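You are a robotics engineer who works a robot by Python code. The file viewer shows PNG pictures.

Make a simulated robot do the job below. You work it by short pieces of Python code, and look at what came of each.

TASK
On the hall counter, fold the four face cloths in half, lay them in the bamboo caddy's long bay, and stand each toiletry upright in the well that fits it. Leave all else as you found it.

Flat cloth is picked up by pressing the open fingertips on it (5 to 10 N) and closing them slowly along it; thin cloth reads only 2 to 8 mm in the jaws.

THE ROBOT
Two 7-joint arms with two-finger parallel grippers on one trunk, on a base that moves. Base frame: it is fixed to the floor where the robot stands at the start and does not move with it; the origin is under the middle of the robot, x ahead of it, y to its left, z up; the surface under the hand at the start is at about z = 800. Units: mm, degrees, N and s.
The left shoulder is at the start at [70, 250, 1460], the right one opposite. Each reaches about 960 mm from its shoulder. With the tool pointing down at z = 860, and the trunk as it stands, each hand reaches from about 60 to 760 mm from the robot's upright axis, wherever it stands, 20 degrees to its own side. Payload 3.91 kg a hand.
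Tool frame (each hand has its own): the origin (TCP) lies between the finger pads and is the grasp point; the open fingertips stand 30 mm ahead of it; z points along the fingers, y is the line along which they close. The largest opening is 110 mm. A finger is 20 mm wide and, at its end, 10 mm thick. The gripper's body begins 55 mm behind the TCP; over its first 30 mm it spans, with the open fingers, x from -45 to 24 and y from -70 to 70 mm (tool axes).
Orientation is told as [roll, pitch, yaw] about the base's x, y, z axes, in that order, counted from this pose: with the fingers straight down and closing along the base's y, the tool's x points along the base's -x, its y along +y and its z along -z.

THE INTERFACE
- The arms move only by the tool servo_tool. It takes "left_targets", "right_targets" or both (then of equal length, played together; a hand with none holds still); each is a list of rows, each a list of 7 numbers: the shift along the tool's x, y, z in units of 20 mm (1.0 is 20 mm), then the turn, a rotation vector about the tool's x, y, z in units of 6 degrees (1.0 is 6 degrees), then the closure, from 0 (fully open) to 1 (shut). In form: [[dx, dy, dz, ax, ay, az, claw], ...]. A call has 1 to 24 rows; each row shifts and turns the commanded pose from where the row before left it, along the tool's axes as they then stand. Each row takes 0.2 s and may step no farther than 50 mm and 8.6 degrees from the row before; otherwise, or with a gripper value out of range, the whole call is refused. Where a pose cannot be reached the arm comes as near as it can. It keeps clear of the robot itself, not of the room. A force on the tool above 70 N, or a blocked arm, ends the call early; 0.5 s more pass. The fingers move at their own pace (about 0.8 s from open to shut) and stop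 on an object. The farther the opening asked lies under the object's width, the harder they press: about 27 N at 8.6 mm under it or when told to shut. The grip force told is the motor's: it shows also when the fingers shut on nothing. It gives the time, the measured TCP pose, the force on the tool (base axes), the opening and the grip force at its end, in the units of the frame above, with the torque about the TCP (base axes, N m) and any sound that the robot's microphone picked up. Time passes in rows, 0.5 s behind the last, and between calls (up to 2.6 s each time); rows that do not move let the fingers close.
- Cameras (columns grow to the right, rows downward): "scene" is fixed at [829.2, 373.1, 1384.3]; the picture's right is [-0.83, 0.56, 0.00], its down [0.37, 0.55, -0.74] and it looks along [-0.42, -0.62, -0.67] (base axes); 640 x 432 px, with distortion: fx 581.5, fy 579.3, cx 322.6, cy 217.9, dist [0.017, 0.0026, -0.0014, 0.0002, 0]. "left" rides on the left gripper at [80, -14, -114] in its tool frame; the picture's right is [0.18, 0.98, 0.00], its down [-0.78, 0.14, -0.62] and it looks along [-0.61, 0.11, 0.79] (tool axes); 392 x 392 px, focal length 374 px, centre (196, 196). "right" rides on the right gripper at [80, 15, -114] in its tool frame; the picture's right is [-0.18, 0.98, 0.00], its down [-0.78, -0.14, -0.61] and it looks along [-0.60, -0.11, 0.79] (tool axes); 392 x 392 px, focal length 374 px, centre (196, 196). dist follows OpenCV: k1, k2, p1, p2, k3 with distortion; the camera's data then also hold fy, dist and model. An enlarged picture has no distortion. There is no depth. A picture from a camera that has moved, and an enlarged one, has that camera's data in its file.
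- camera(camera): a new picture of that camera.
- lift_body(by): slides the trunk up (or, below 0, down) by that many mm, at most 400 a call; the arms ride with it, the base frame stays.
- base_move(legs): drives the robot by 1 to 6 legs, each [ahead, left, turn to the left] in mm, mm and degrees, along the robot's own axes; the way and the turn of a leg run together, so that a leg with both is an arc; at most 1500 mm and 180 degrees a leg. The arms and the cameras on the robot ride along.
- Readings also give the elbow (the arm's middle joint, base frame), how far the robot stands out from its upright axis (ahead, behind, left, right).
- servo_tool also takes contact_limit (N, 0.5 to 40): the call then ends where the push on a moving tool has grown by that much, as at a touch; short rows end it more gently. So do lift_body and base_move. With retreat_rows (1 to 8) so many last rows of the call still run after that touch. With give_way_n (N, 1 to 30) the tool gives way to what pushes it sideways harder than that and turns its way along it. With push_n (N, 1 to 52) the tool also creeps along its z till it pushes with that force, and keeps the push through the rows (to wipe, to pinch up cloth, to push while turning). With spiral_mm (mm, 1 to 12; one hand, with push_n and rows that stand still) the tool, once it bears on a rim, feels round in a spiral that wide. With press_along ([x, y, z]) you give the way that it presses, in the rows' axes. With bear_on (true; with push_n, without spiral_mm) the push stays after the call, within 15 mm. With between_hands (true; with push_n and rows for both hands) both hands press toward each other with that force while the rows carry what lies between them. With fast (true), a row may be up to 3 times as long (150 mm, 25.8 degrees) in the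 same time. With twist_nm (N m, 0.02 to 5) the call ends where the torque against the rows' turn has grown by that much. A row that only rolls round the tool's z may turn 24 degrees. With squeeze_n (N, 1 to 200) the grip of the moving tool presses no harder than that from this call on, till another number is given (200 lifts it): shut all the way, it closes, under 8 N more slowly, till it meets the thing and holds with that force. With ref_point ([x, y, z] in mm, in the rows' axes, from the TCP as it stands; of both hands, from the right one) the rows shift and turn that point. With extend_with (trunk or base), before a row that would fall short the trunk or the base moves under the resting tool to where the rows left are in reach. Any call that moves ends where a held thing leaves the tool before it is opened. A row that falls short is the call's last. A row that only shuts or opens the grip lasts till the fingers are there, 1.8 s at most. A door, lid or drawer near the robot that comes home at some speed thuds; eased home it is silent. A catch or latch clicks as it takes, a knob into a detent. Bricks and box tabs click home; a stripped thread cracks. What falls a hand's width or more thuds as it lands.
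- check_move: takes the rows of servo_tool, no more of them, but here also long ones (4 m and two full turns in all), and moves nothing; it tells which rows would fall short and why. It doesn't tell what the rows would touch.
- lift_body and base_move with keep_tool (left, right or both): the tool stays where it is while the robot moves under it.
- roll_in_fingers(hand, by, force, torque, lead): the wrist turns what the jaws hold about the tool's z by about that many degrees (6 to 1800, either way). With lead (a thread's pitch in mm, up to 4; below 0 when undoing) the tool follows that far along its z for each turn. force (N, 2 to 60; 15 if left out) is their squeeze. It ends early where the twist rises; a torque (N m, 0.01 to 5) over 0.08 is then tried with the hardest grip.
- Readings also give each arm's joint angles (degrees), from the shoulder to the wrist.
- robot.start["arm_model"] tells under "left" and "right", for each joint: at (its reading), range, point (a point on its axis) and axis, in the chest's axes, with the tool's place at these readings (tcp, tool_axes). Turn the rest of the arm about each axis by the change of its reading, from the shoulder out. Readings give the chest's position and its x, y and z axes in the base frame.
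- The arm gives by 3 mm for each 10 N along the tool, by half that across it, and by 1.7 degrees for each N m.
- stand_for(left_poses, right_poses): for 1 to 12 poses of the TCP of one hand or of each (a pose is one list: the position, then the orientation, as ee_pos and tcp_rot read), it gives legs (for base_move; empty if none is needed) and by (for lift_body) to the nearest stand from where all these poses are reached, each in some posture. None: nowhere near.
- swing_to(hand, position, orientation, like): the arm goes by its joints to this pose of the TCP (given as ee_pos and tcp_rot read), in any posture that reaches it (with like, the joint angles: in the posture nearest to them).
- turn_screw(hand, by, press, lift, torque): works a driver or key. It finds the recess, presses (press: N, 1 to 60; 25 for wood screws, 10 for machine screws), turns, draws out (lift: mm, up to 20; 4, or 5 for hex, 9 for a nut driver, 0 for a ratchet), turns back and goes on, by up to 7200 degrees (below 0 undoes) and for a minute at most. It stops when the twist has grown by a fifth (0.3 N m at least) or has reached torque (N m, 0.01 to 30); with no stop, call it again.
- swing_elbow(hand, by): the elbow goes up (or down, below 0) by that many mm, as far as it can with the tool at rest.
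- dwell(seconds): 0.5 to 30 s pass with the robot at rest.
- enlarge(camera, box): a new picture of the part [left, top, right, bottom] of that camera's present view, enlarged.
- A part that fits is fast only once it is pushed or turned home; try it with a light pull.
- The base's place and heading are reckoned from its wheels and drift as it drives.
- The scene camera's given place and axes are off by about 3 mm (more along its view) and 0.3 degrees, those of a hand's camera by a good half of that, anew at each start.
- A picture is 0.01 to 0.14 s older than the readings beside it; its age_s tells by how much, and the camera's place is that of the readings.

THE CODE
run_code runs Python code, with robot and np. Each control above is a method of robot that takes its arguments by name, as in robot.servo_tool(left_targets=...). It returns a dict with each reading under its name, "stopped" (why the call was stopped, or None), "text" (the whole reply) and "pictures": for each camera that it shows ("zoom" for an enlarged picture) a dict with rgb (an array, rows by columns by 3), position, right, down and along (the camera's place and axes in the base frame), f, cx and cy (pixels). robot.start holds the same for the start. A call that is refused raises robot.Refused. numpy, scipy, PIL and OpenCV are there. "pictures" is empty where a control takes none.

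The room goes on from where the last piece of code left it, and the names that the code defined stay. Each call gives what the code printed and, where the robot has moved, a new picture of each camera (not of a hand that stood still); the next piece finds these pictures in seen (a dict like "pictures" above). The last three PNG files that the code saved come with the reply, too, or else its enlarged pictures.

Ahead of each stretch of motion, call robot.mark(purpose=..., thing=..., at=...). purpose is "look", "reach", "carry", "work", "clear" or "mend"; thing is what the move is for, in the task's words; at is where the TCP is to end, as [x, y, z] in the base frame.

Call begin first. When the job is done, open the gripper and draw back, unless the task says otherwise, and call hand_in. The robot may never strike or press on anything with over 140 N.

Request:
begin()

```text
The code runs in /workdir/runs/start0.
time_s: 0.0
left_ee_pos: [489.8, 116.0, 945.4]
left_tcp_rot: [0.2, -0.4, 0.2]
left_ft_force: [0.0, 0.0, 0.0]
left_torque: [0.0, 0.0, 0.0]
left_width: 110.1
left_grip_force: 0.0
left_joint angles: [15.2, 13.4, -35.8, 96.4, 19.4, -100.4, 37.1]
left_elbow: [188.3, 331.0, 1086.0]
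right_ee_pos: [443.3, -306.4, 1010.6]
right_tcp_rot: [0.0, -0.4, -0.2]
right_ft_force: [0.0, 0.0, 0.0]
right_torque: [0.0, 0.0, 0.0]
right_width: 110.1
right_grip_force: 0.1
right_joint angles: [2.7, -6.1, 13.4, 114.0, -7.1, -114.6, -16.0]
right_elbow: [108.0, -212.1, 1062.9]
trunk travel left (down, up): [-895.0, 45.0]
robot x, y, heading: [-2.2, -0.8, -0.5]
stands out: [540.0, 290.0, 400.0, 380.0]
chest position: [4.0, -0.2, 1460.1]
chest axes: [[1.0, 0.0, -0.0026], [0.0, 1.0, 0.0001], [0.0026, -0.0001, 1.0]]
at 0 s; pictures: scene, right, left
```

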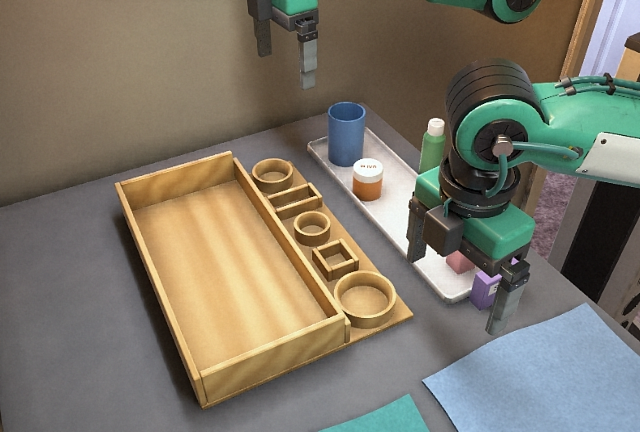

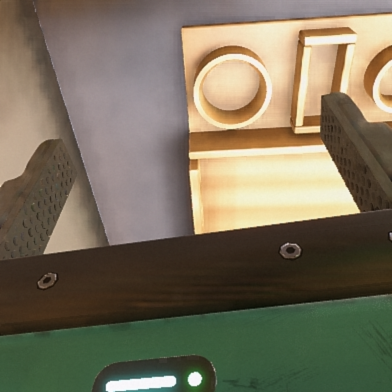

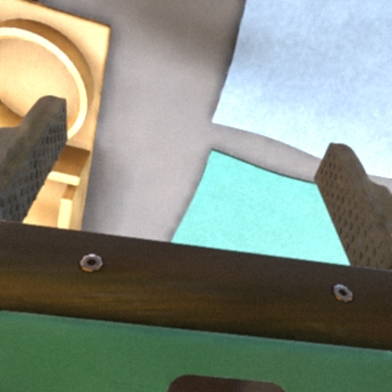

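```python
import json
from PIL import Image
s=robot.start
print(s.keys())
for k,v in s.items():
    if k not in('pictures',): print(k, v)
for c,p in s['pictures'].items():
    print(c,{k:(v if k!='rgb' else v.shape) for k,v in p.items()})
def save(p,name,scale=1):
    im=Image.fromarray(np.asarray(p['rgb']).astype('uint8'))
    if scale!=1: im=im.resize((int(im.width*scale),int(im.height*scale)),Image.LANCZOS)
    im.save(name)
r=robot.enlarge(camera='scene',box=[290,80,530,330]); print(r['text']); z1=r['pictures']['zoom']
r=robot.enlarge(camera='scene',box=[220,140,430,350]); z2=r['pictures']['zoom']
r=robot.enlarge(camera='scene',box=[320,250,640,432]); z3=r['pictures']['zoom']
```

```text
dict_keys(['stopped', 'text', 'time_s', 'left_ee_pos', 'left_tcp_rot', 'left_ft_force', 'left_torque', 'left_width', 'left_grip_force', 'left_joint angles', 'left_elbow', 'right_ee_pos', 'right_tcp_rot', 'right_ft_force', 'right_torque', 'right_width', 'right_grip_force', 'right_joint angles', 'right_elbow', 'trunk travel left (down, up)', 'robot x, y, heading', 'stands out', 'chest position', 'chest axes', 'pictures', 'arm_model'])
stopped None
text time_s: 0.0
left_ee_pos: [489.8, 116.0, 945.4]
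left_tcp_rot: [0.2, -0.4, 0.2]
left_ft_force: [0.0, 0.0, 0.0]
left_torque: [0.0, 0.0, 0.0]
left_width: 110.1
left_grip_force: 0.0
left_joint angles: [15.2, 13.4, -35.8, 96.4, 19.4, -100.4, 37.1]
left_elbow: [188.3, 331.0, 1086.0]
right_ee_pos: [443.3, -306.4, 1010.6]
right_tcp_rot: [0.0, -0.4, -0.2]
right_ft_force: [0.0, 0.0, 0.0]
right_torque: [0.0, 0.0, 0.0]
right_width: 110.1
right_grip_force: 0.1
right_joint angles: [2.7, -6.1, 13.4, 114.0, -7.1, -114.6, -16.0]
right_elbow: [108.0, -212.1, 1062.9]
trunk travel left (down, up): [-895.0, 45.0]
robot x, y, heading: [-2.2, -0.8, -0.5]
stands out: [540.0, 290.0, 400.0, 380.0]
chest position: [4.0, -0.2, 1460.1]
chest axes: [[1.0, 0.0, -0.0026], [0.0, 1.0, 0.0001], [0.0026, -0.0001, 1.0]]
time_s 0.0
left_ee_pos [489.8, 116.0, 945.4]
left_tcp_rot [0.2, -0.4, 0.2]
left_ft_force [0.0, 0.0, 0.0]
left_torque [0.0, 0.0, 0.0]
left_width 110.1
left_grip_force 0.0
left_joint angles [15.2, 13.4, -35.8, 96.4, 19.4, -100.4, 37.1]
left_elbow [188.3, 331.0, 1086.0]
right_ee_pos [443.3, -306.4, 1010.6]
right_tcp_rot [0.0, -0.4, -0.2]
right_ft_force [0.0, 0.0, 0.0]
right_torque [0.0, 0.0, 0.0]
right_width 110.1
right_grip_force 0.1
right_joint angles [2.7, -6.1, 13.4, 114.0, -7.1, -114.6, -16.0]
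right_elbow [108.0, -212.1, 1062.9]
trunk travel left (down, up) [-895.0, 45.0]
robot x, y, heading [-2.2, -0.8, -0.5]
stands out [540.0, 290.0, 400.0, 380.0]
chest position [4.0, -0.2, 1460.1]
chest axes [[1.0, 0.0, -0.0026], [0.0, 1.0, 0.0001], [0.0026, -0.0001, 1.0]]
arm_model {'left': {'at': [15.18, 13.36, -35.81, 96.45, 19.38, -100.44, 37.11], 'range': [[-66.0, 170.0], [-23.0, 147.0], [-147.0, 147.0], [2.0, 144.0], [-164.0, 164.0], [-115.0, 115.0], [-172.0, 172.0]], 'point': [[66.2, 174.5, 0.5], [66.2, 250.1, 0.5], [97.1, 277.8, -112.1], [185.5, 331.1, -373.2], [285.2, 264.4, -369.3], [482.4, 115.5, -321.7], [483.1, 115.7, -376.7]], 'axis': [[0.0, -1.0, 0.0001], [0.9644, 0.0, 0.2644], [-0.2572, -0.231, 0.9383], [-0.5148, -0.789, -0.3354], [-0.7837, 0.5917, -0.1889], [-0.6009, -0.7992, -0.0102], [-0.0124, -0.0034, 0.9999]], 'slides': [False, False, False, False, False, False, False], 'tcp': [484.8, 116.1, -511.7], 'tool_axes': [[-0.9999, -0.003, -0.0124], [-0.0031, 1.0, 0.0034], [0.0124, 0.0034, -0.9999]]}, 'right': {'at': [2.71, -6.07, 13.43, 114.0, -7.08, -114.56, -15.98], 'range': [[-66.0, 170.0], [-23.0, 147.0], [-147.0, 147.0], [2.0, 144.0], [-164.0, 164.0], [-115.0, 115.0], [-172.0, 172.0]], 'point': [[66.2, -174.3, 0.5], [66.2, -249.9, 0.5], [72.2, -237.2, -118.7], [105.5, -212.3, -396.3], [217.1, -242.3, -363.8], [435.6, -306.2, -256.7], [436.3, -306.2, -311.7]], 'axis': [[0.0, -1.0, 0.0001], [-0.9988, 0.0, -0.0498], [0.0495, 0.1057, -0.9932], [-0.2269, -0.9672, -0.1143], [0.8684, -0.2541, 0.4258], [-0.2795, -0.9601, -0.0028], [0.0116, -0.0004, -0.9999]], 'slides': [False, False, False, False, False, False, False], 'tcp': [437.8, -306.3, -446.7], 'tool_axes': [[-0.9999, 0.0043, -0.0116], [0.0043, 1.0, -0.0004], [0.0116, -0.0004, -0.9999]]}}
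scene {'position': array([ 829.2,  373.1, 1384.3]), 'right': array([-0.8276,  0.5614,  0.    ]), 'down': array([ 0.3746,  0.5522, -0.7448]), 'along': array([-0.4181, -0.6164, -0.6673]), 'f': 581.5, 'cx': 322.6, 'cy': 217.9, 'fy': 579.3, 'dist': array([ 0.017 ,  0.0026, -0.0014,  0.0002,  0.    ]), 'model': 'radial', 'age_s': 0.05, 'rgb': (432, 640, 3)}
right {'position': array([ 362.6, -291.6, 1123.3]), 'right': array([1.840e-01, 9.829e-01, 6.000e-04]), 'down': array([ 0.7702, -0.1445,  0.6212]), 'along': array([ 0.6107, -0.1138, -0.7837]), 'f': 374.5, 'cx': 196.0, 'cy': 196.0, 'age_s': 0.021, 'rgb': (392, 392, 3)}
left {'position': array([ 409. ,  101.3, 1058.8]), 'right': array([-0.1796,  0.9837,  0.0017]), 'down': array([0.7704, 0.1396, 0.6221]), 'along': array([ 0.6117,  0.113 , -0.7829]), 'f': 374.5, 'cx': 196.0, 'cy': 196.0, 'age_s': 0.027, 'rgb': (392, 392, 3)}
1.74 times; it has an f, cx and cy of its own
at 0 s; pictures: 002_zoom.png, 003_zoom.png, 004_zoom.png
```

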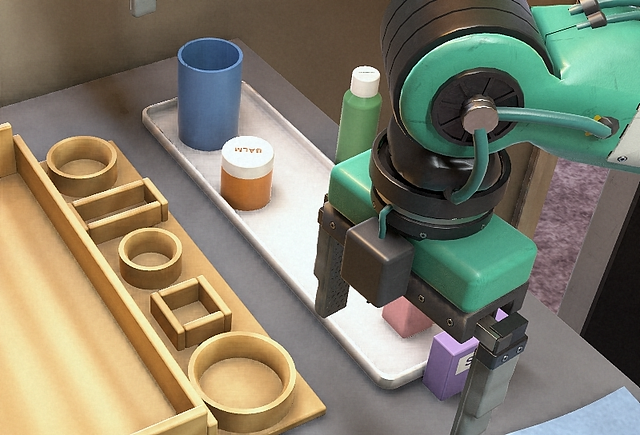

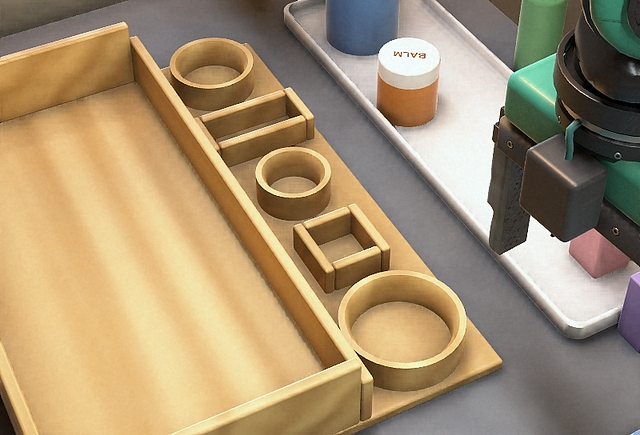

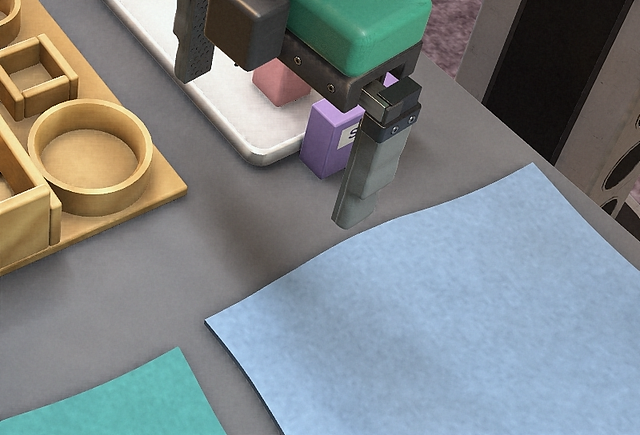

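```python
import cv2
from scipy.spatial.transform import Rotation as Rot
from PIL import ImageDraw
def ray(p,u,v):
    fx=p['f'];fy=p.get('fy',fx)
    if 'dist' in p and p['dist'] is not None:
        K=np.array([[fx,0,p['cx']],[0,fy,p['cy']],[0,0,1.]])
        x,y=cv2.undistortPoints(np.array([[[u,v]]],float),K,np.array(p['dist'],float))[0,0]
    else: x=(u-p['cx'])/fx;y=(v-p['cy'])/fy
    d=np.array(p['along'])+x*np.array(p['right'])+y*np.array(p['down'])
    return np.array(p['position'],float),d/np.linalg.norm(d)
def atz(p,u,v,z=800):
    o,d=ray(p,u,v); return o+d*(z-o[2])/d[2]
def proj(p,P):
    P=np.asarray(P,float)-np.array(p['position'])
    zz=P@np.array(p['along']); x=P@np.array(p['right'])/zz; y=P@np.array(p['down'])/zz
    if 'dist' in p and p['dist'] is not None:
        k1,k2,p1,p2,k3=p['dist']; r2=x*x+y*y; g=1+k1*r2+k2*r2**2+k3*r2**3
        x,y=x*g+2*p1*x*y+p2*(r2+2*x*x), y*g+p1*(r2+2*y*y)+2*p2*x*y
    u=p['cx']+p['f']*x; v=p['cy']+p.get('fy',p['f'])*y
    u=np.where(zz>0,u,-1e4);v=np.where(zz>0,v,-1e4)
    return np.stack([u,v],-1)
def tri(obs):
    A=np.zeros((3,3));b=np.zeros(3)
    for p,u,v in obs:
        o,d=ray(p,u,v);M=np.eye(3)-np.outer(d,d);A+=M;b+=M@o
    X=np.linalg.solve(A,b)
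    return X,[np.linalg.norm(proj(p,X)-[u,v]).round(1) for p,u,v in obs]
def ortho(p,xr,yr,z=800,s=1.0,grid=50,name=None):
    # top view: up = +x, left = +y
    xs=np.arange(xr[1],xr[0],-1/s); ys=np.arange(yr[1],yr[0],-1/s)
    X,Y=np.meshgrid(xs,ys,indexing='ij')
    uv=proj(p,np.stack([X,Y,np.full_like(X,z)],-1)).astype('float32')
    im=cv2.remap(np.asarray(p['rgb']).astype('uint8'),uv[...,0],uv[...,1],cv2.INTER_CUBIC)
    im=Image.fromarray(im)
    if grid:
        d=ImageDraw.Draw(im,'RGBA')
        for x in range(int(np.ceil(xr[0]/grid)*grid),int(xr[1])+1,grid):
            r=(xr[1]-x)*s; d.line([(0,r),(im.width,r)],fill=(255,0,0,70)); d.text((2,r),str(x),fill=(255,255,0,255))
        for y in range(int(np.ceil(yr[0]/grid)*grid),int(yr[1])+1,grid):
            c=(yr[1]-y)*s; d.line([(c,0),(c,im.height)],fill=(255,0,0,70)); d.text((c+2,2),str(y),fill=(255,255,0,255))
    if name: im.save(name)
    return im
S0=s['pictures']
ortho(S0['scene'],(150,950),(-550,450),800,1,name='o1.png')
ortho(S0['left'],(350,750),(-100,400),800,2,name='o2.png')
ortho(S0['right'],(350,750),(-550,-100),800,2,name='o3.png')
```

```text
at 0 s; pictures: o1.png, o2.png, o3.png
```

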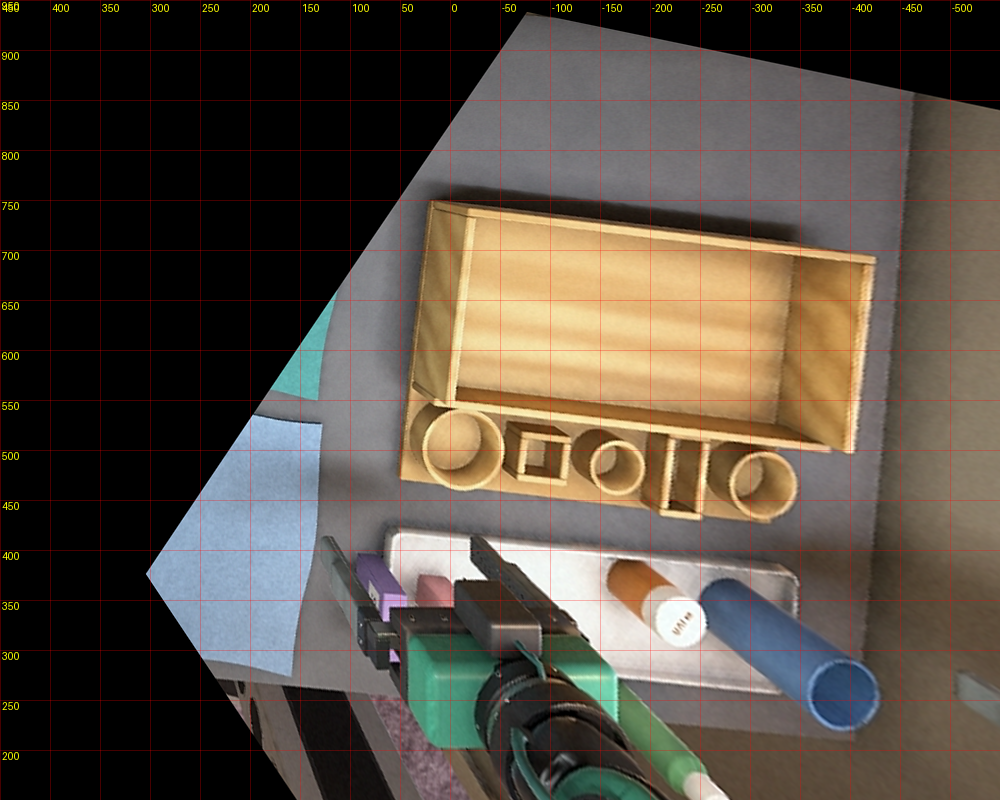

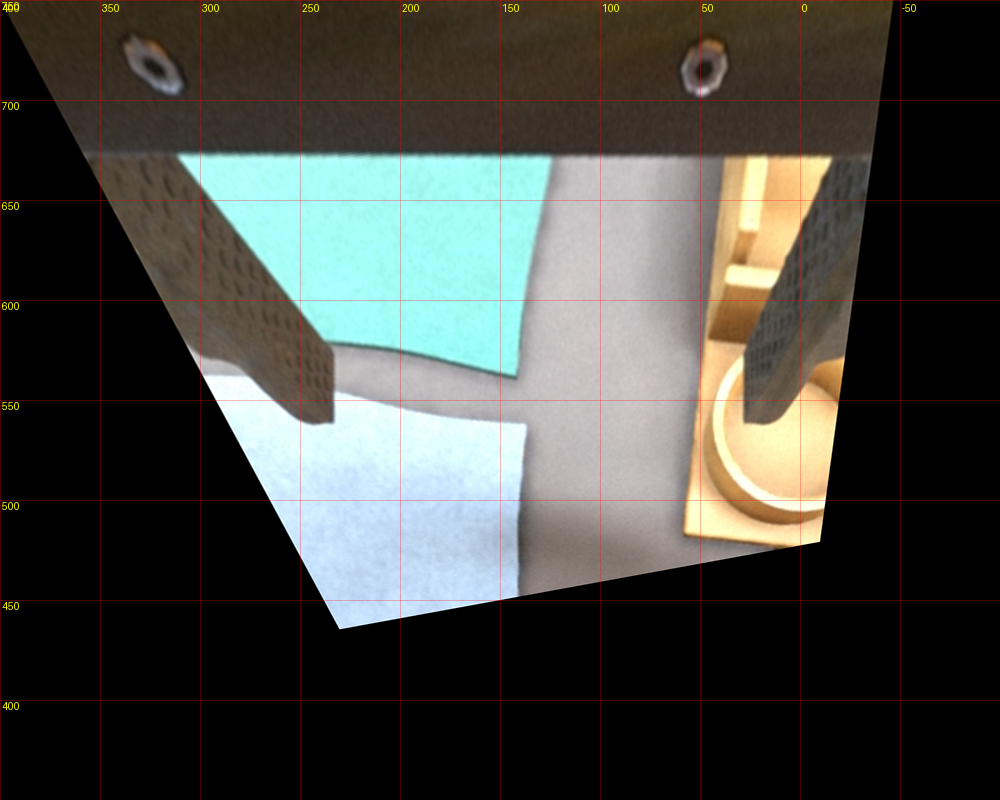

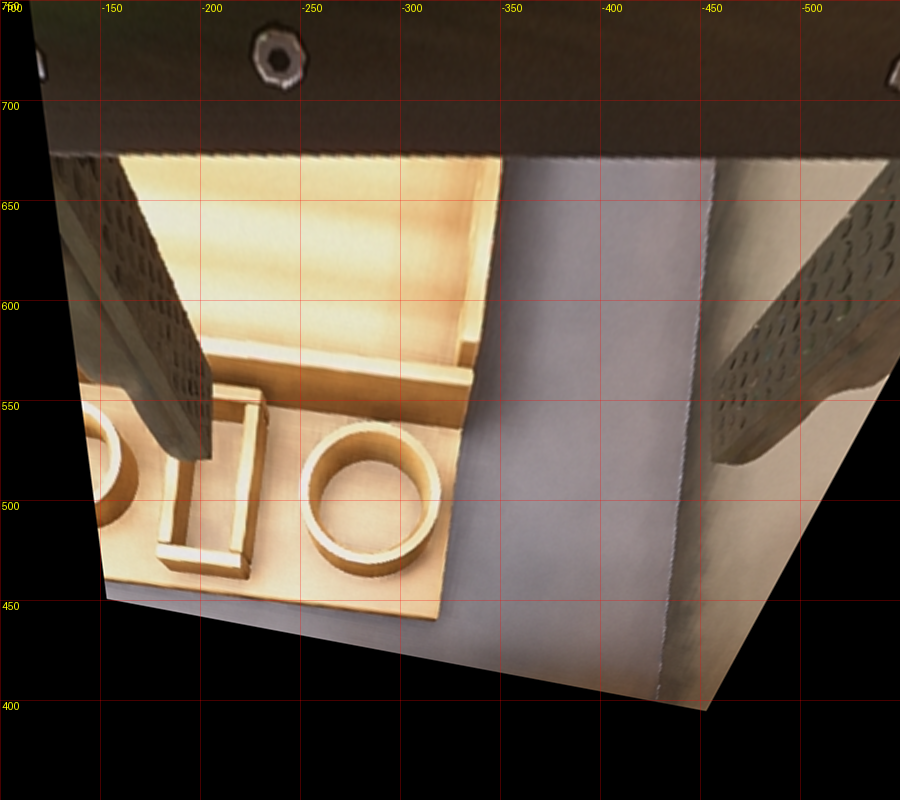

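```python
def zoom(cam,box,name=None):
    r=robot.enlarge(camera=cam,box=list(map(int,box))); p=r['pictures']['zoom']
    if name: save(p,name)
    return p
za=zoom('scene',[105,135,265,243]); zb=zoom('scene',[180,300,380,432]); zc=zoom('scene',[300,235,440,345])
for z in (za,zb,zc): print({k:(v if k!='rgb' else v.shape) for k,v in z.items()})
print(tri([(S0['scene'],422.5,380.5),(S0['left'],212,122)]))
print(tri([(S0['scene'],409,394),(S0['left'],211,149)]))
print(tri([(S0['scene'],413,314),(S0['left'],110,27)]))
print(tri([(S0['scene'],291,161),(S0['right'],182,28)]))
```

```text
{'position': array([ 829.2,  373.1, 1384.3]), 'right': array([-0.8276,  0.5614,  0.    ]), 'down': array([ 0.3746,  0.5522, -0.7448]), 'along': array([-0.4181, -0.6164, -0.6673]), 'f': 2332.1, 'cx': 870.6, 'cy': 333.5, 'age_s': 0.05, 'rgb': (435, 640, 3)}
{'position': array([ 829.2,  373.1, 1384.3]), 'right': array([-0.8276,  0.5614,  0.    ]), 'down': array([ 0.3746,  0.5522, -0.7448]), 'along': array([-0.4181, -0.6164, -0.6673]), 'f': 1861.9, 'cx': 456.2, 'cy': -258.3, 'age_s': 0.05, 'rgb': (435, 640, 3)}
{'position': array([ 829.2,  373.1, 1384.3]), 'right': array([-0.8276,  0.5614,  0.    ]), 'down': array([ 0.3746,  0.5522, -0.7448]), 'along': array([-0.4181, -0.6164, -0.6673]), 'f': 2291.0, 'cx': 133.3, 'cy': -67.7, 'age_s': 0.05, 'rgb': (435, 640, 3)}
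(array([532.09951283, 135.41688255, 812.66026223]), [np.float64(0.5), np.float64(0.8)])
(array([555.18714013, 139.50338684, 811.54687138]), [np.float64(0.6), np.float64(0.8)])
(array([479.78254364,  59.47895093, 814.5769748 ]), [np.float64(1.3), np.float64(2.6)])
(array([ 434.63097455, -313.19246004,  807.266046  ]), [np.float64(3.6), np.float64(8.2)])
at 0 s; pictures: 005_zoom.png, 006_zoom.png, 007_zoom.png
```

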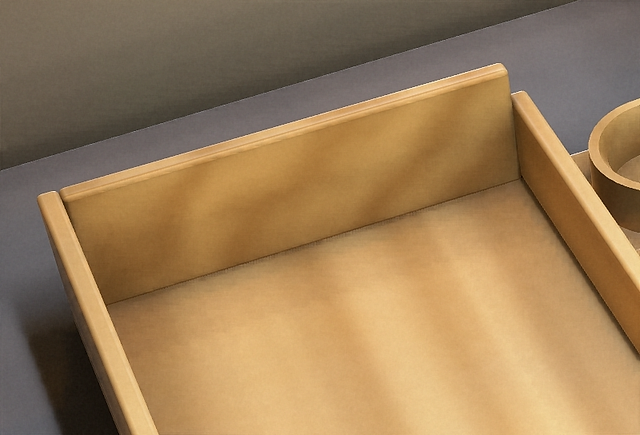

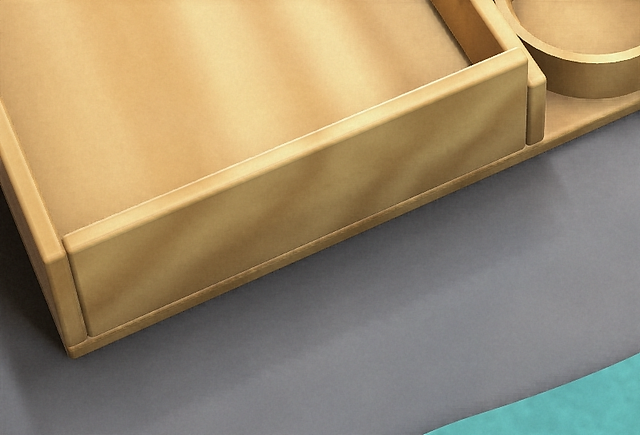

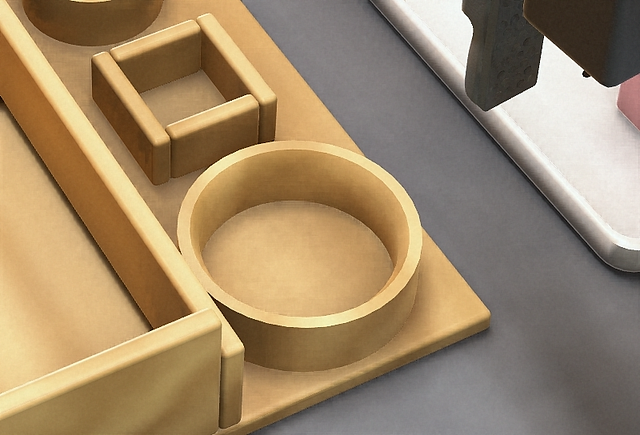

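```python
from scipy.spatial.transform import Slerp
R0=np.diag([-1.,1,-1])
def RM(rpy): return Rot.from_euler('xyz',rpy,degrees=True).as_matrix()@R0
def RPY(R): return Rot.from_matrix(R@R0.T).as_euler('xyz',degrees=True)
last=dict(robot.start)
claw={'left':0.,'right':0.}
def upd(r):
    global last
    for k,v in r.items():
        if k!='pictures': last[k]=v
    return r
def pose(h): return np.array(last[h+'_ee_pos'],float),RM(last[h+'_tcp_rot'])
def brief(r=None):
    r=r or last
    print('t',r.get('time_s'),'stopped',r.get('stopped'),'base',r.get('robot x, y, heading'),'chest',r.get('chest position'))
    for h in('left','right'):
        if h+'_ee_pos' in r: print(' ',h,r[h+'_ee_pos'],r[h+'_tcp_rot'],'F',r[h+'_ft_force'],'w',r[h+'_width'],'g',r[h+'_grip_force'],'q',r[h+'_joint angles'],'el',r[h+'_elbow'])
    known=('time_s','left_','right_','trunk travel','robot x','stands out','chest ')
    for l in r.get('text','').split('\n'):
        if not l.startswith(known): print('  >',l)
def rows_from(h,poses,start=None):
    p,R=start if start is not None else pose(h); out=[]
    for q,Q,c in poses:
        d=R.T@(np.asarray(q)-p)/20; a=Rot.from_matrix(R.T@Q).as_rotvec(degrees=True)/6
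        out.append([*map(float,d),*map(float,a),float(np.clip(c,0,1))]); p,R=np.asarray(q,float),Q
    return out
print(robot.stand_for(left_poses=[[690,350,845,0,0,-95],[640,-70,860,0,0,-95],[410,370,845,0,0,-90]],right_poses=[[680,180,845,0,0,85],[625,-240,860,0,0,85],[410,200,845,0,0,90]]))
print(robot.stand_for(left_poses=[[710,630,845,0,0,-95],[430,650,845,0,0,-90]],right_poses=[[700,460,845,0,0,85],[430,480,845,0,0,90]]))
```

```text
{'stopped': None, 'text': 'legs: [[150.0, 0.0, 0.0], [0.0, 0.0, 15.0]]\nby: -200.0', 'legs': [[150.0, 0.0, 0.0], [0.0, 0.0, 15.0]], 'by': -200.0, 'pictures': {}}
{'stopped': None, 'text': 'legs: [[225.0, 300.0, 0.0], [0.0, 0.0, 15.0]]\nby: -100.0', 'legs': [[225.0, 300.0, 0.0], [0.0, 0.0, 15.0]], 'by': -100.0, 'pictures': {}}
at 0 s; pictures: scene
```

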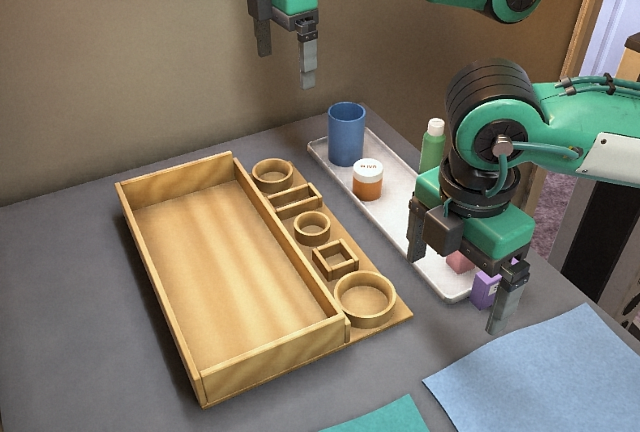

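```python
from scipy.optimize import least_squares
AM=robot.start['arm_model']
def fk(h,q):
    m=AM[h]; R=np.eye(3); t=np.zeros(3); pts=[]
    for i in range(7):
        a=np.array(m['axis'][i]);a/=np.linalg.norm(a);p=np.array(m['point'][i])
        pts.append(R@p+t)
        Ri=Rot.from_rotvec(a*np.radians(q[i]-m['at'][i])).as_matrix()
        t=t+R@(p-Ri@p); R=R@Ri
    return R@np.array(m['tcp'])+t, R@np.array(m['tool_axes']).T, pts
def chest(): return np.array(last['chest position']),np.array(last['chest axes']).T
def ik(h,P,Q,q0=None,ch=None,w=0.02):
    c,C=ch or chest(); q0=np.array(last[h+'_joint angles'] if q0 is None else q0,float)
    lo,hi=np.array(AM[h]['range']).T
    def f(q):
        p,R,_=fk(h,q)
        return np.r_[C@p+c-P, 3*Rot.from_matrix((C@R).T@Q).as_rotvec(degrees=True), w*(q-q0)]
    r=least_squares(f,np.clip(q0,lo+1.1,hi-1.1),bounds=(lo+1,hi-1))
    p,R,pts=fk(h,r.x)
    return r.x.round(0),np.linalg.norm(r.fun[:6]).round(1),(C@pts[3]+c).round(0)
for P,o in [((390,400,1200),(0,0,0)),((440,400,1120),(0,0,0)),((440,400,1120),(0,-10,0)),((500,560,1150),(0,0,-90)),((480,560,1150),(0,-15,-60)),((450,520,1150),(0,0,-45))]:
    print(P,o,ik('left',np.array(P,float),RM(o)))
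    print(robot.check_move(left_targets=rows_from('left',[(P,RM(o),0)]))['text'])
```

```text
(390, 400, 1200) (0, 0, 0) (array([   4.,   57.,    1.,  130.,   67., -114.,   36.]), np.float64(0.0), array([ 104.,  587., 1247.]))
every row is in reach
(440, 400, 1120) (0, 0, 0) (array([   6.,   43.,   -3.,  119.,   49., -114.,   23.]), np.float64(0.0), array([ 119.,  523., 1172.]))
every row is in reach
(440, 400, 1120) (0, -10, 0) (array([  -1.,   39.,    4.,  124.,   41., -108.,   19.]), np.float64(0.0), array([  87.,  503., 1150.]))
every row is in reach
(500, 560, 1150) (0, 0, -90) (array([  14.,   62.,   -8.,   96.,   64., -100.,  -81.]), np.float64(0.0), array([ 137.,  602., 1282.]))
every row is in reach
(480, 560, 1150) (0, -15, -60) (array([   4.,   50.,   16.,   98.,   64., -105.,  -60.]), np.float64(0.0), array([ 109.,  560., 1210.]))
every row is in reach
(450, 520, 1150) (0, 0, -45) (array([   3.,   54.,    7.,  109.,   58., -109.,  -33.]), np.float64(0.0), array([ 101.,  576., 1230.]))
every row is in reach
at 0 s; pictures: scene
```

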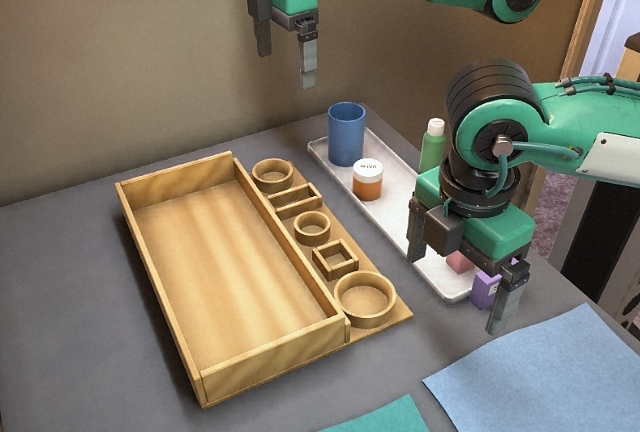

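```python
from scipy.interpolate import PchipInterpolator
def ease(n,a=0.25):
    # trapezoid speed profile, n samples in (0,1]
    t=np.linspace(0,1,400); v=np.minimum(1,np.minimum(t/a,(1-t)/a)*0.85+0.15); s=np.cumsum(v); s=(s-s[0])/(s[-1]-s[0])
    return np.interp(np.arange(1,n+1)/n,t,s)
def plan(ways,step=42,ang=7.5,nmin=2,starts=None,n=None):
    # ways: {hand:[(pos,rpy or R,claw),...]} same number of waypoints for each hand; smooth curve through them
    W={}
    for h,w in ways.items():
        p,R=(starts or {}).get(h) or pose(h)
        W[h]=[(p,R,claw[h])]+[(np.array(a,float),RM(b) if np.ndim(b)==1 else b,c) for a,b,c in w]
    m=len(next(iter(W.values())))
    seg=[max(max(np.linalg.norm(w[i+1][0]-w[i][0])/step,np.degrees(Rot.from_matrix(w[i][1].T@w[i+1][1]).magnitude())/ang,0.2) for w in W.values()) for i in range(m-1)]
    T=np.r_[0,np.cumsum(seg)]
    n=n or max(nmin,int(np.ceil(T[-1]*1.25)))
    while True:
        ts=np.clip(ease(n)*T[-1],0,T[-1]); out={};ok=True
        for h,w in W.items():
            P=PchipInterpolator(T,np.array([x[0] for x in w]))(ts)
            Q=Slerp(T,Rot.from_matrix([x[1] for x in w]))(ts).as_matrix()
            c=np.interp(ts,T,[x[2] for x in w])
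            out[h]=rows_from(h,list(zip(P,Q,c)),start=w[0][:2])
            a=np.array(out[h])
            if np.linalg.norm(a[:,:3],axis=1).max()>2.45 or np.linalg.norm(a[:,3:6],axis=1).max()>1.42: ok=False
        if ok: return out
        n+=1
def run(rows,check=True,**kw):
    n=len(next(iter(rows.values()))); r=None
    k=int(np.ceil(n/24)); sz=int(np.ceil(n/k))
    for i in range(0,n,sz):
        a={h+'_targets':v[i:i+sz] for h,v in rows.items()}
        if check:
            t=robot.check_move(**a)['text']
            if 'every row is in reach' not in t or 'short' in t: print('CHECK:',t); raise RuntimeError('out of reach')
        r=upd(robot.servo_tool(**a,**kw))
        for h,v in rows.items(): claw[h]=v[i:i+sz][-1][6]
        if r['stopped']: print('STOPPED',r['stopped']); break
    return r
def go(step=42,ang=7.5,nmin=2,n=None,kw={},check=True,**ways):
    return run(plan(ways,step,ang,nmin,n=n),check=check,**kw)
robot.mark(purpose='look',thing='face cloths',at=[410,410,1170])
r=go(left=[((440,250,1080),(0,0,0),0.2),((410,410,1170),(0,0,0),0.0)]) if False else go(left=[((410,410,1170),(0,0,0),0.0)])
brief(r)
L1=r['pictures']['left'];S1=r['pictures']['scene']
ortho(L1,(250,950),(50,850),808,1.2,name='o1.png')
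```

```text
t 3.5 stopped None base [-2.2, -0.8, -0.5] chest [3.2, 1.9, 1460.1]
  left [408.6, 410.4, 1170.7] [0.0, -0.2, -0.2] F [0.1, -0.1, -0.1] w 110.1 g 0.0 q [8.7, 72.1, -16.3, 126.4, 71.4, -94.7, 39.3] el [108.2, 628.9, 1337.0]
  right [443.1, -305.3, 1011.4] [-0.1, -0.3, -0.2] F [0.0, -0.2, 0.2] w 110.1 g 0.2 q [2.8, -6.0, 13.5, 113.9, -7.1, -114.6, -16.0] el [109.0, -212.9, 1063.9]
  > left joints allow a turn about the tool's z of: [210.0, -140.0]
Traceback (most recent call last):
  File "code6", line 45, in <module>
    L1=r['pictures']['left'];S1=r['pictures']['scene']
       ~~~~~~~~~~~~~^^^^^^^^
KeyError: 'left'
at 4 s; pictures: scene, left
```

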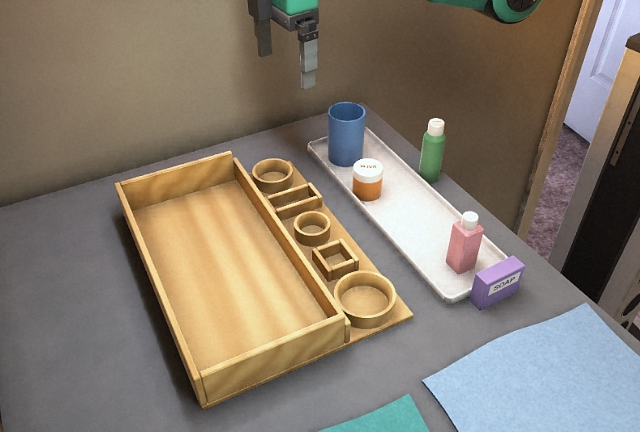

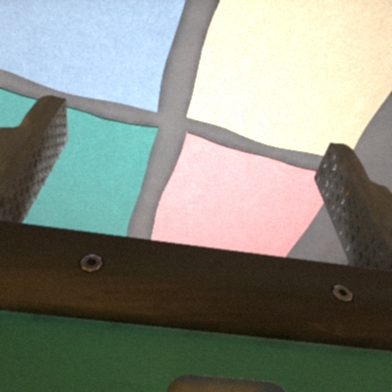

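```python
L1=seen['left'];S1=seen['scene']
ortho(L1,(250,950),(50,850),811,1.2,name='o1.png')
zt1=zoom('scene',[300,90,460,210],'t1.png'); zt2=zoom('scene',[410,195,570,315],'t2.png')
```

```text
at 4 s; pictures: o1.png, t1.png, t2.png
```

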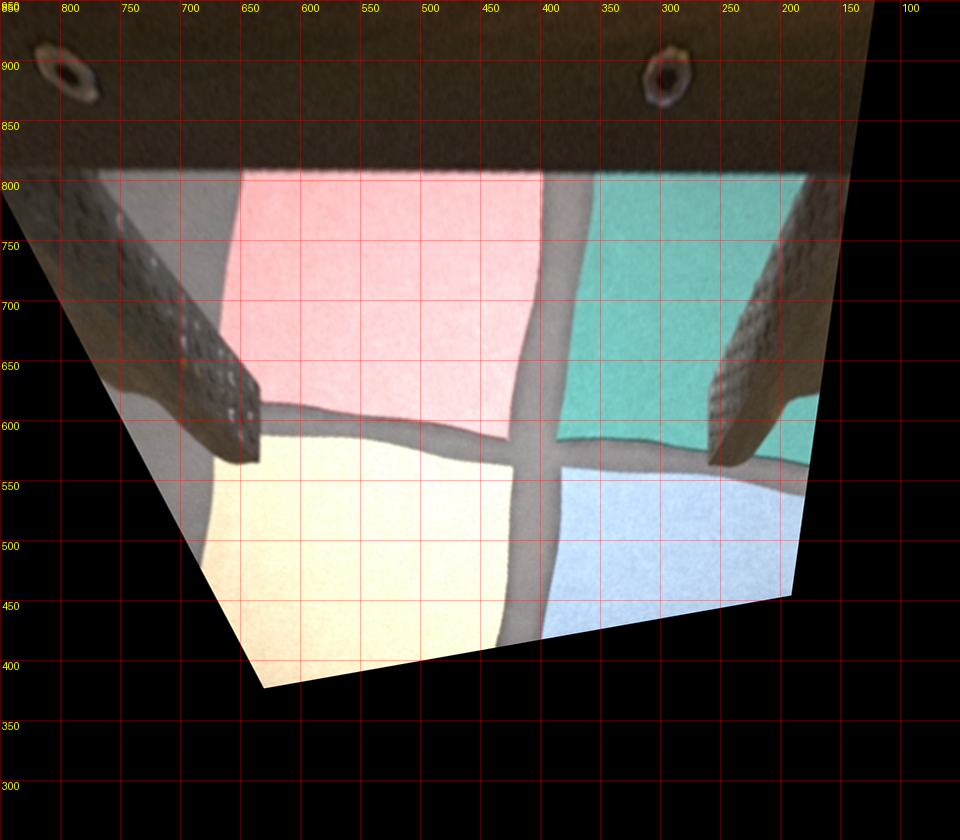

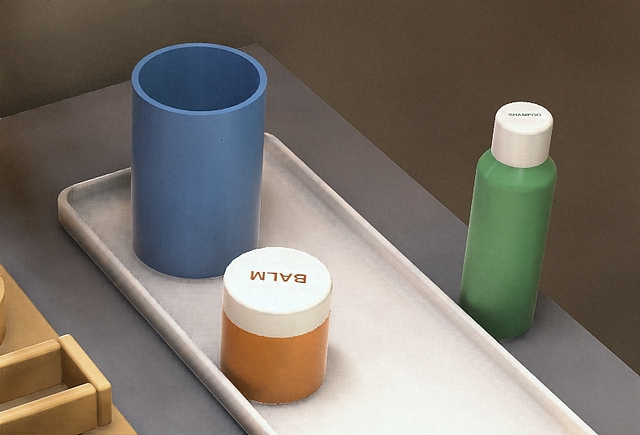

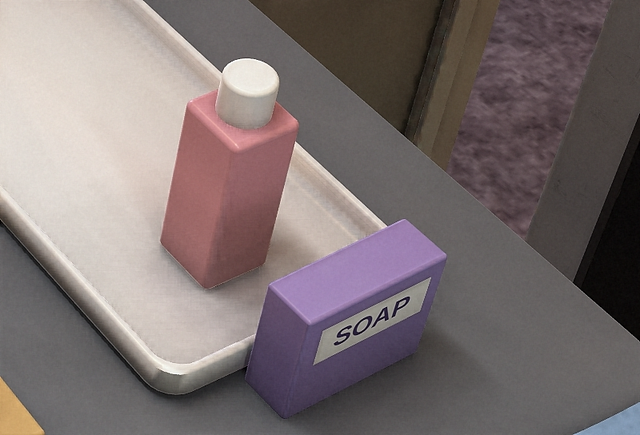

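```python
np.set_printoptions(precision=1,suppress=True)
def height(p,B,u,v):
    o,d=ray(p,u,v); t=((B[:2]-o[:2])@d[:2])/(d[:2]@d[:2]); return o+t*d
ZC=808
b=atz(zb,73,359,ZC);print('back-left bottom',b,height(zb,b,70,348),height(zb,b,45,262))
e=atz(zb,526,147,ZC+6);print('endwall near',e,height(zb,e,527,57))
e=atz(zb,543,140,ZC+6);print('divider',e,height(zb,e,545,80))
e=atz(zc,491,327,ZC);print('front-left',e,height(zc,e,491,316))
a1=atz(za,105,304,ZC+6);a2=atz(za,521,178,ZC+6);print('floor corners right end',a1,a2,height(za,a2,512,95),height(za,a1,63,198))
print('blue',atz(S1,422.5,380.5,811),atz(S1,587,303,811),atz(L1,159,111,811))
print('green',atz(S1,409,394,811),atz(L1,158,126,811))
print('yellow',atz(L1,187,118,811),'pink',atz(L1,187,132,811))
ortho(S1,(200,800),(-450,350),814,1.3,name='o1.png')
```

```text
back-left bottom [751.3  27.1 808. ] [751.3  27.1 815.1] [752.   27.  867.3]
endwall near [576.5  46.4 814. ] [577.2  45.8 866.5]
divider [569.4  47.4 814. ] [569.7  47.1 849.6]
front-left [479.5  59.  808. ] [479.9  58.6 813.3]
floor corners right end [ 698.2 -327.1  814. ] [ 534.6 -307.8  814. ] [ 534.1 -307.5  854.3] [ 701.8 -327.7  865.5]
blue [531.5 134.2 811. ] [284.3 165.5 811. ] [559.1 385.4 811. ]
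green [555.2 138.7 811. ] [582.  386.6 811. ]
yellow [562.8 424.7 811. ] pink [584.2 428.1 811. ]
at 4 s; pictures: o1.png
```

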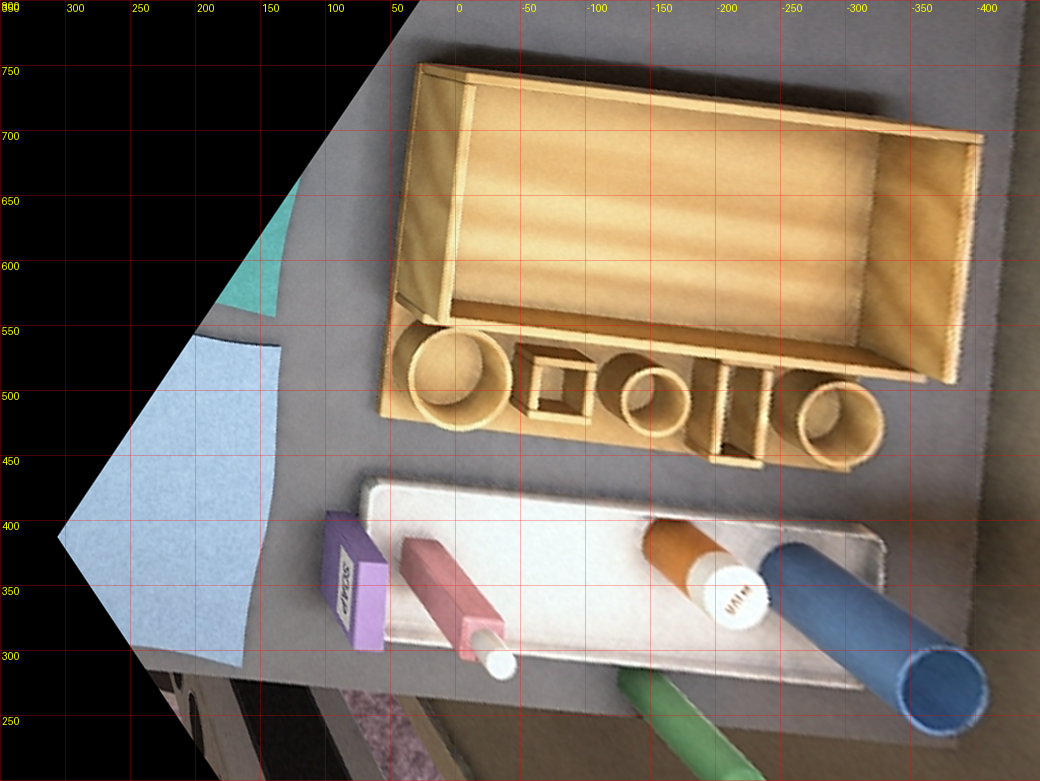

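```python
TH=-6.8
ex=np.array([np.cos(np.radians(TH)),np.sin(np.radians(TH)),0]); ey=np.array([-ex[1],ex[0],0]); ez=np.array([0,0,1.])
def RH(h,tilt=0,th=None):
    th=TH if th is None else th
    e=np.array([-np.sin(np.radians(th)),np.cos(np.radians(th)),0])
    return Rot.from_rotvec(-e*np.radians(tilt)).as_matrix()@RM((0,0,th+(-90 if h=='left' else 90)))
print(RH('left',30).round(2))
HALF=90
C=np.array([421.7,275.5,0])
Pl=C+HALF*ey+960*ez; Pr=C-HALF*ey+960*ez
OPEN=0.36
rows=plan(dict(left=[((420,395,1080),RM((0,0,-50)),0.2),(Pl,RH('left'),OPEN)],right=[((440,-20,1015),RM((0,0,48)),0.2),(Pr,RH('right'),OPEN)]))
print(len(rows['left']))
robot.mark(purpose='reach',thing='blue face cloth',at=Pl.tolist())
r=run(rows); brief(r)
```

```text
[[ 0.1  0.9  0.5]
 [ 1.  -0.1 -0.1]
 [-0.   0.5 -0.9]]
17
t 8.3 stopped None base [-2.2, -0.8, -0.5] chest [4.0, 3.1, 1459.8]
  left [432.2, 364.4, 959.6] [-0.1, 0.1, -96.5] F [-0.1, 0.0, 0.0] w 72.0 g 0.1 q [14.9, 57.1, -44.9, 107.8, 50.4, -77.9, -57.0] el [141.9, 578.1, 1242.0]
  right [411.0, 185.1, 961.1] [-0.2, 0.0, 83.2] F [0.2, 0.1, -0.3] w 69.3 g 0.0 q [29.8, -10.3, -68.1, 76.7, 23.6, -97.0, -13.8] el [270.1, -160.0, 1124.8]
  > left joints allow a turn about the tool's z of: [120.0, -290.0]
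  > right joints allow a turn about the tool's z of: [0.0, -180.0]
at 8 s; pictures: scene, right, left
```

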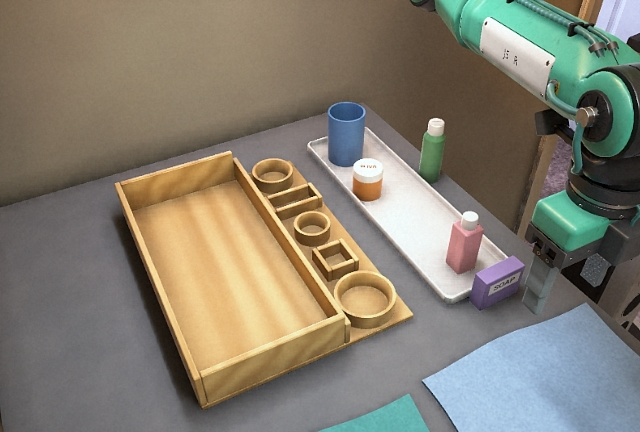

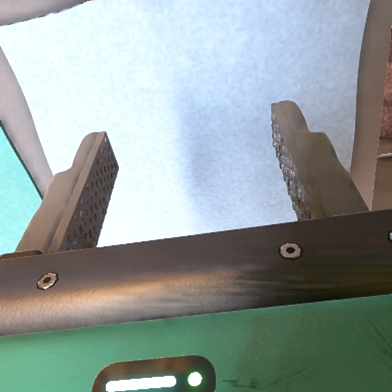

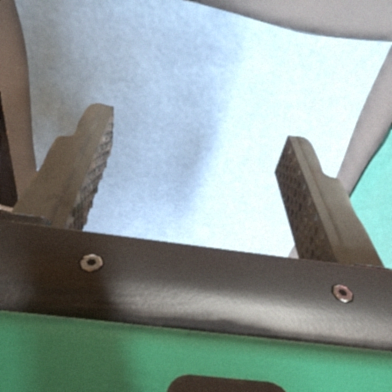

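```python
def ortho2(p,C,ar,br,z=811,s=2.0,marks=(),grid=25):
    # view in the counter's axes about C: up=+ex, left=+ey
    A=np.arange(ar[1],ar[0],-1/s);B=np.arange(br[1],br[0],-1/s)
    a,b=np.meshgrid(A,B,indexing='ij')
    P=np.array([C[0],C[1],z])+a[...,None]*ex+b[...,None]*ey
    uv=proj(p,P).astype('float32')
    im=Image.fromarray(cv2.remap(np.asarray(p['rgb']).astype('uint8'),uv[...,0],uv[...,1],cv2.INTER_CUBIC))
    d=ImageDraw.Draw(im,'RGBA')
    if grid:
      for x in range(int(np.ceil(ar[0]/grid)*grid),int(ar[1])+1,grid):
        r=(ar[1]-x)*s; d.line([(0,r),(im.width,r)],fill=(255,0,0,130 if x==0 else 55)); d.text((2,r),str(x),fill=(255,255,0,255))
      for y in range(int(np.ceil(br[0]/grid)*grid),int(br[1])+1,grid):
        c=(br[1]-y)*s; d.line([(c,0),(c,im.height)],fill=(255,0,0,130 if y==0 else 55)); d.text((c+2,2),str(y),fill=(255,255,0,255))
    for m in marks:
        q=np.array(m)-np.array([C[0],C[1],0]); r=(ar[1]-q@ex)*s;c=(br[1]-q@ey)*s
        d.ellipse([c-4,r-4,c+4,r+4],outline=(255,0,255,255),width=2)
    return im
def hcat(ims,name):
    W=sum(i.width for i in ims);H=max(i.height for i in ims);o=Image.new('RGB',(W,H));x=0
    for i in ims:o.paste(i,(x,0));x+=i.width
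    o.save(name)
mk=[pose('left')[0],pose('right')[0]]
hcat([ortho2(seen[c],C,(-160,160),(-160,160),marks=mk) for c in('left','right')],'o1.png')
ortho2(seen['scene'],C,(-160,160),(-160,160),marks=mk).save('o2.png')
```

```text
at 8 s; pictures: o1.png, o2.png
```

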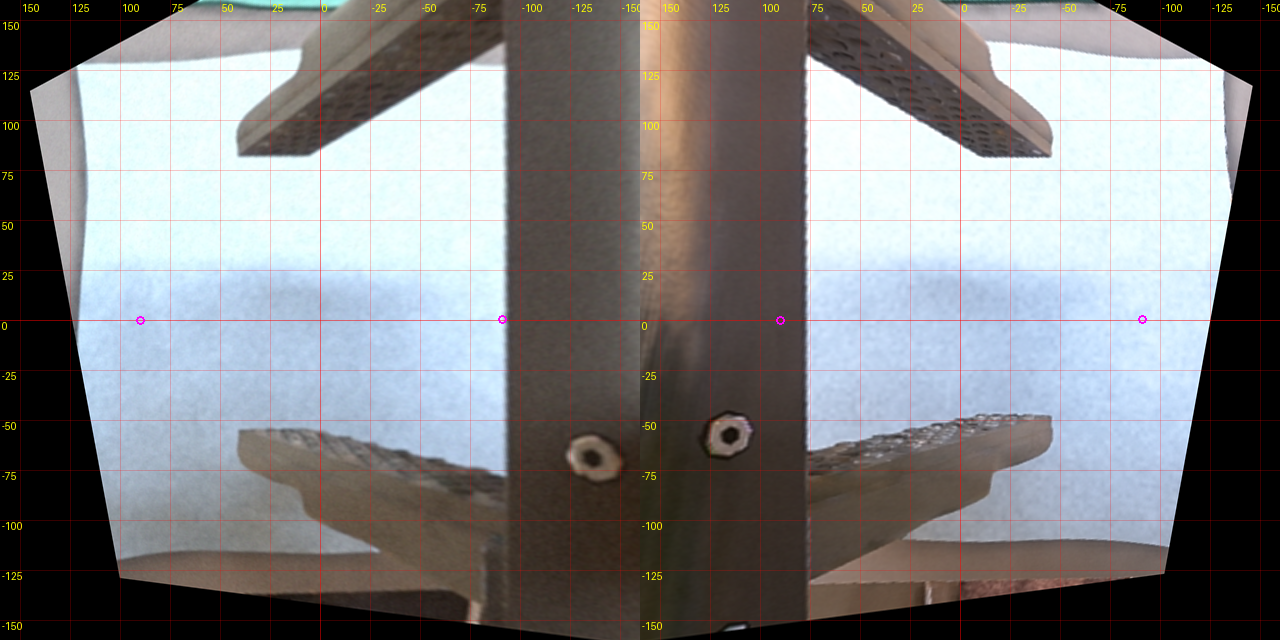

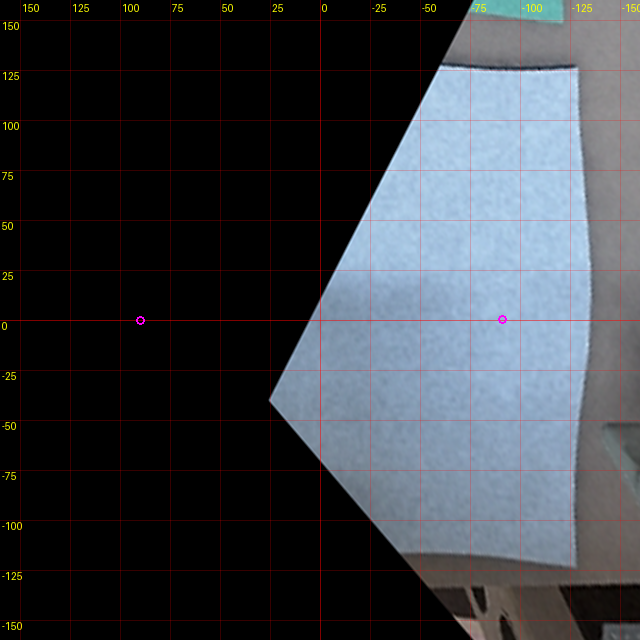

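```python
Gl=C+5.5*ex+86*ey; Gr=C+9*ex-94*ey
robot.mark(purpose='reach',thing='blue face cloth',at=(Gl+840*ez).tolist())
r=go(left=[(Gl+853*ez,RH('left'),OPEN)],right=[(Gr+853*ez,RH('right'),OPEN)],step=32); brief(r)
rows={h:[[0,0,0.2,0,0,0,OPEN]]*6 for h in('left','right')}
r=run(rows,contact_limit=3); brief(r)
```

```text
t 10.1 stopped None base [-2.2, -0.8, -0.5] chest [4.1, 2.9, 1460.3]
  left [437.4, 360.9, 852.9] [-0.3, 0.0, -97.0] F [0.1, 0.1, 0.0] w 72.0 g 0.1 q [13.7, 48.4, -48.9, 92.0, 44.9, -68.5, -62.4] el [147.9, 538.9, 1195.2]
  right [418.9, 180.8, 852.9] [-0.1, 0.0, 83.3] F [-0.1, 0.0, 0.2] w 69.3 g 0.1 q [31.8, -11.1, -76.8, 59.0, 28.7, -78.8, -14.0] el [279.0, -154.0, 1133.1]
  > left joints allow a turn about the tool's z of: [120.0, -290.0]
  > right joints allow a turn about the tool's z of: [0.0, -170.0]
STOPPED stopped in row 6 (right hand): the force on the tool changed by as much as was asked; the commanded pose now lies on the row's line, as far along as the tool got
t 11.8 stopped stopped in row 6 (right hand): the force on the tool changed by as much as was asked; the commanded pose now lies on the row's line, as far along as the tool got base [-2.2, -0.8, -0.5] chest [3.6, 2.5, 1460.1]
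  left [437.8, 360.6, 838.1] [-0.2, -0.1, -97.0] F [0.4, -0.2, 0.6] w 68.4 g 0.2 q [13.7, 47.1, -49.4, 89.5, 44.3, -67.0, -63.3] el [150.1, 533.1, 1187.9]
  right [418.9, 180.8, 838.0] [-0.1, 0.1, 83.3] F [-0.8, -1.1, 1.8] w 69.3 g 0.0 q [33.4, -11.6, -80.5, 55.7, 31.8, -75.5, -13.0] el [286.0, -150.0, 1137.9]
  > left joints allow a turn about the tool's z of: [120.0, -290.0]
  > right joints allow a turn about the tool's z of: [0.0, -170.0]
  > stopped in row 6 (right hand): the force on the tool changed by as much as was asked; the commanded pose now lies on the row's line, as far along as the tool got
at 12 s; pictures: scene, right, left
```

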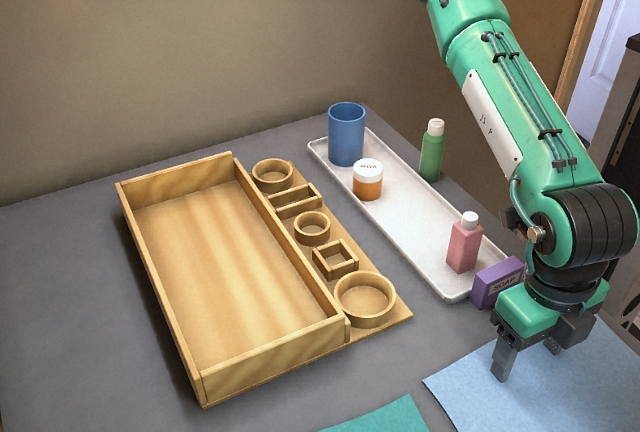

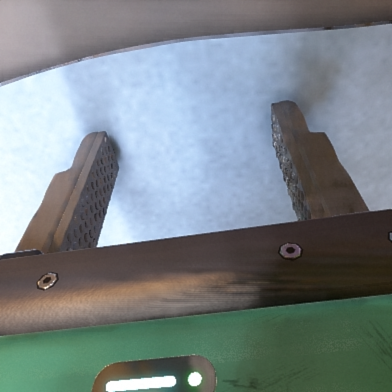

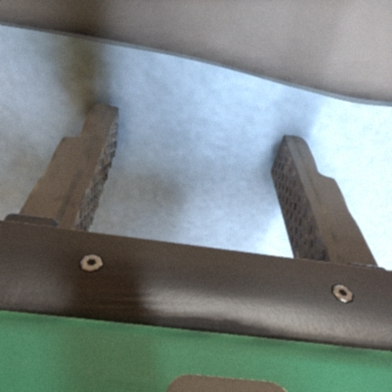

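```python
def pinch(F=7,pre=4,n=12):
    cs=[OPEN]*pre+list(np.linspace(OPEN,1,n+1)[1:])+[1,1]
    rows={h:[[0,0,0,0,0,0,float(c)] for c in cs] for h in('left','right')}
    return run(rows,check=False,push_n=F)
robot.mark(purpose='work',thing='blue face cloth',at=pose('left')[0].tolist())
r=pinch(); brief(r)
```

```text
t 20.3 stopped None base [-2.2, -0.8, -0.5] chest [2.8, 1.7, 1460.4]
  left [437.8, 360.6, 836.2] [0.3, -0.2, -96.9] F [0.0, -0.9, 6.8] w 8.7 g 10.2 q [13.5, 47.1, -49.3, 89.2, 44.2, -66.2, -63.4] el [148.8, 532.9, 1188.1]
  right [419.4, 182.2, 837.5] [0.1, 0.0, 83.2] F [-0.1, -0.1, 7.3] w 8.4 g 11.5 q [33.4, -12.0, -80.2, 54.8, 32.0, -75.3, -13.4] el [286.2, -146.9, 1139.0]
  > left joints allow a turn about the tool's z of: [120.0, -290.0]
  > right joints allow a turn about the tool's z of: [0.0, -170.0]
at 20 s; pictures: scene, right, left
```

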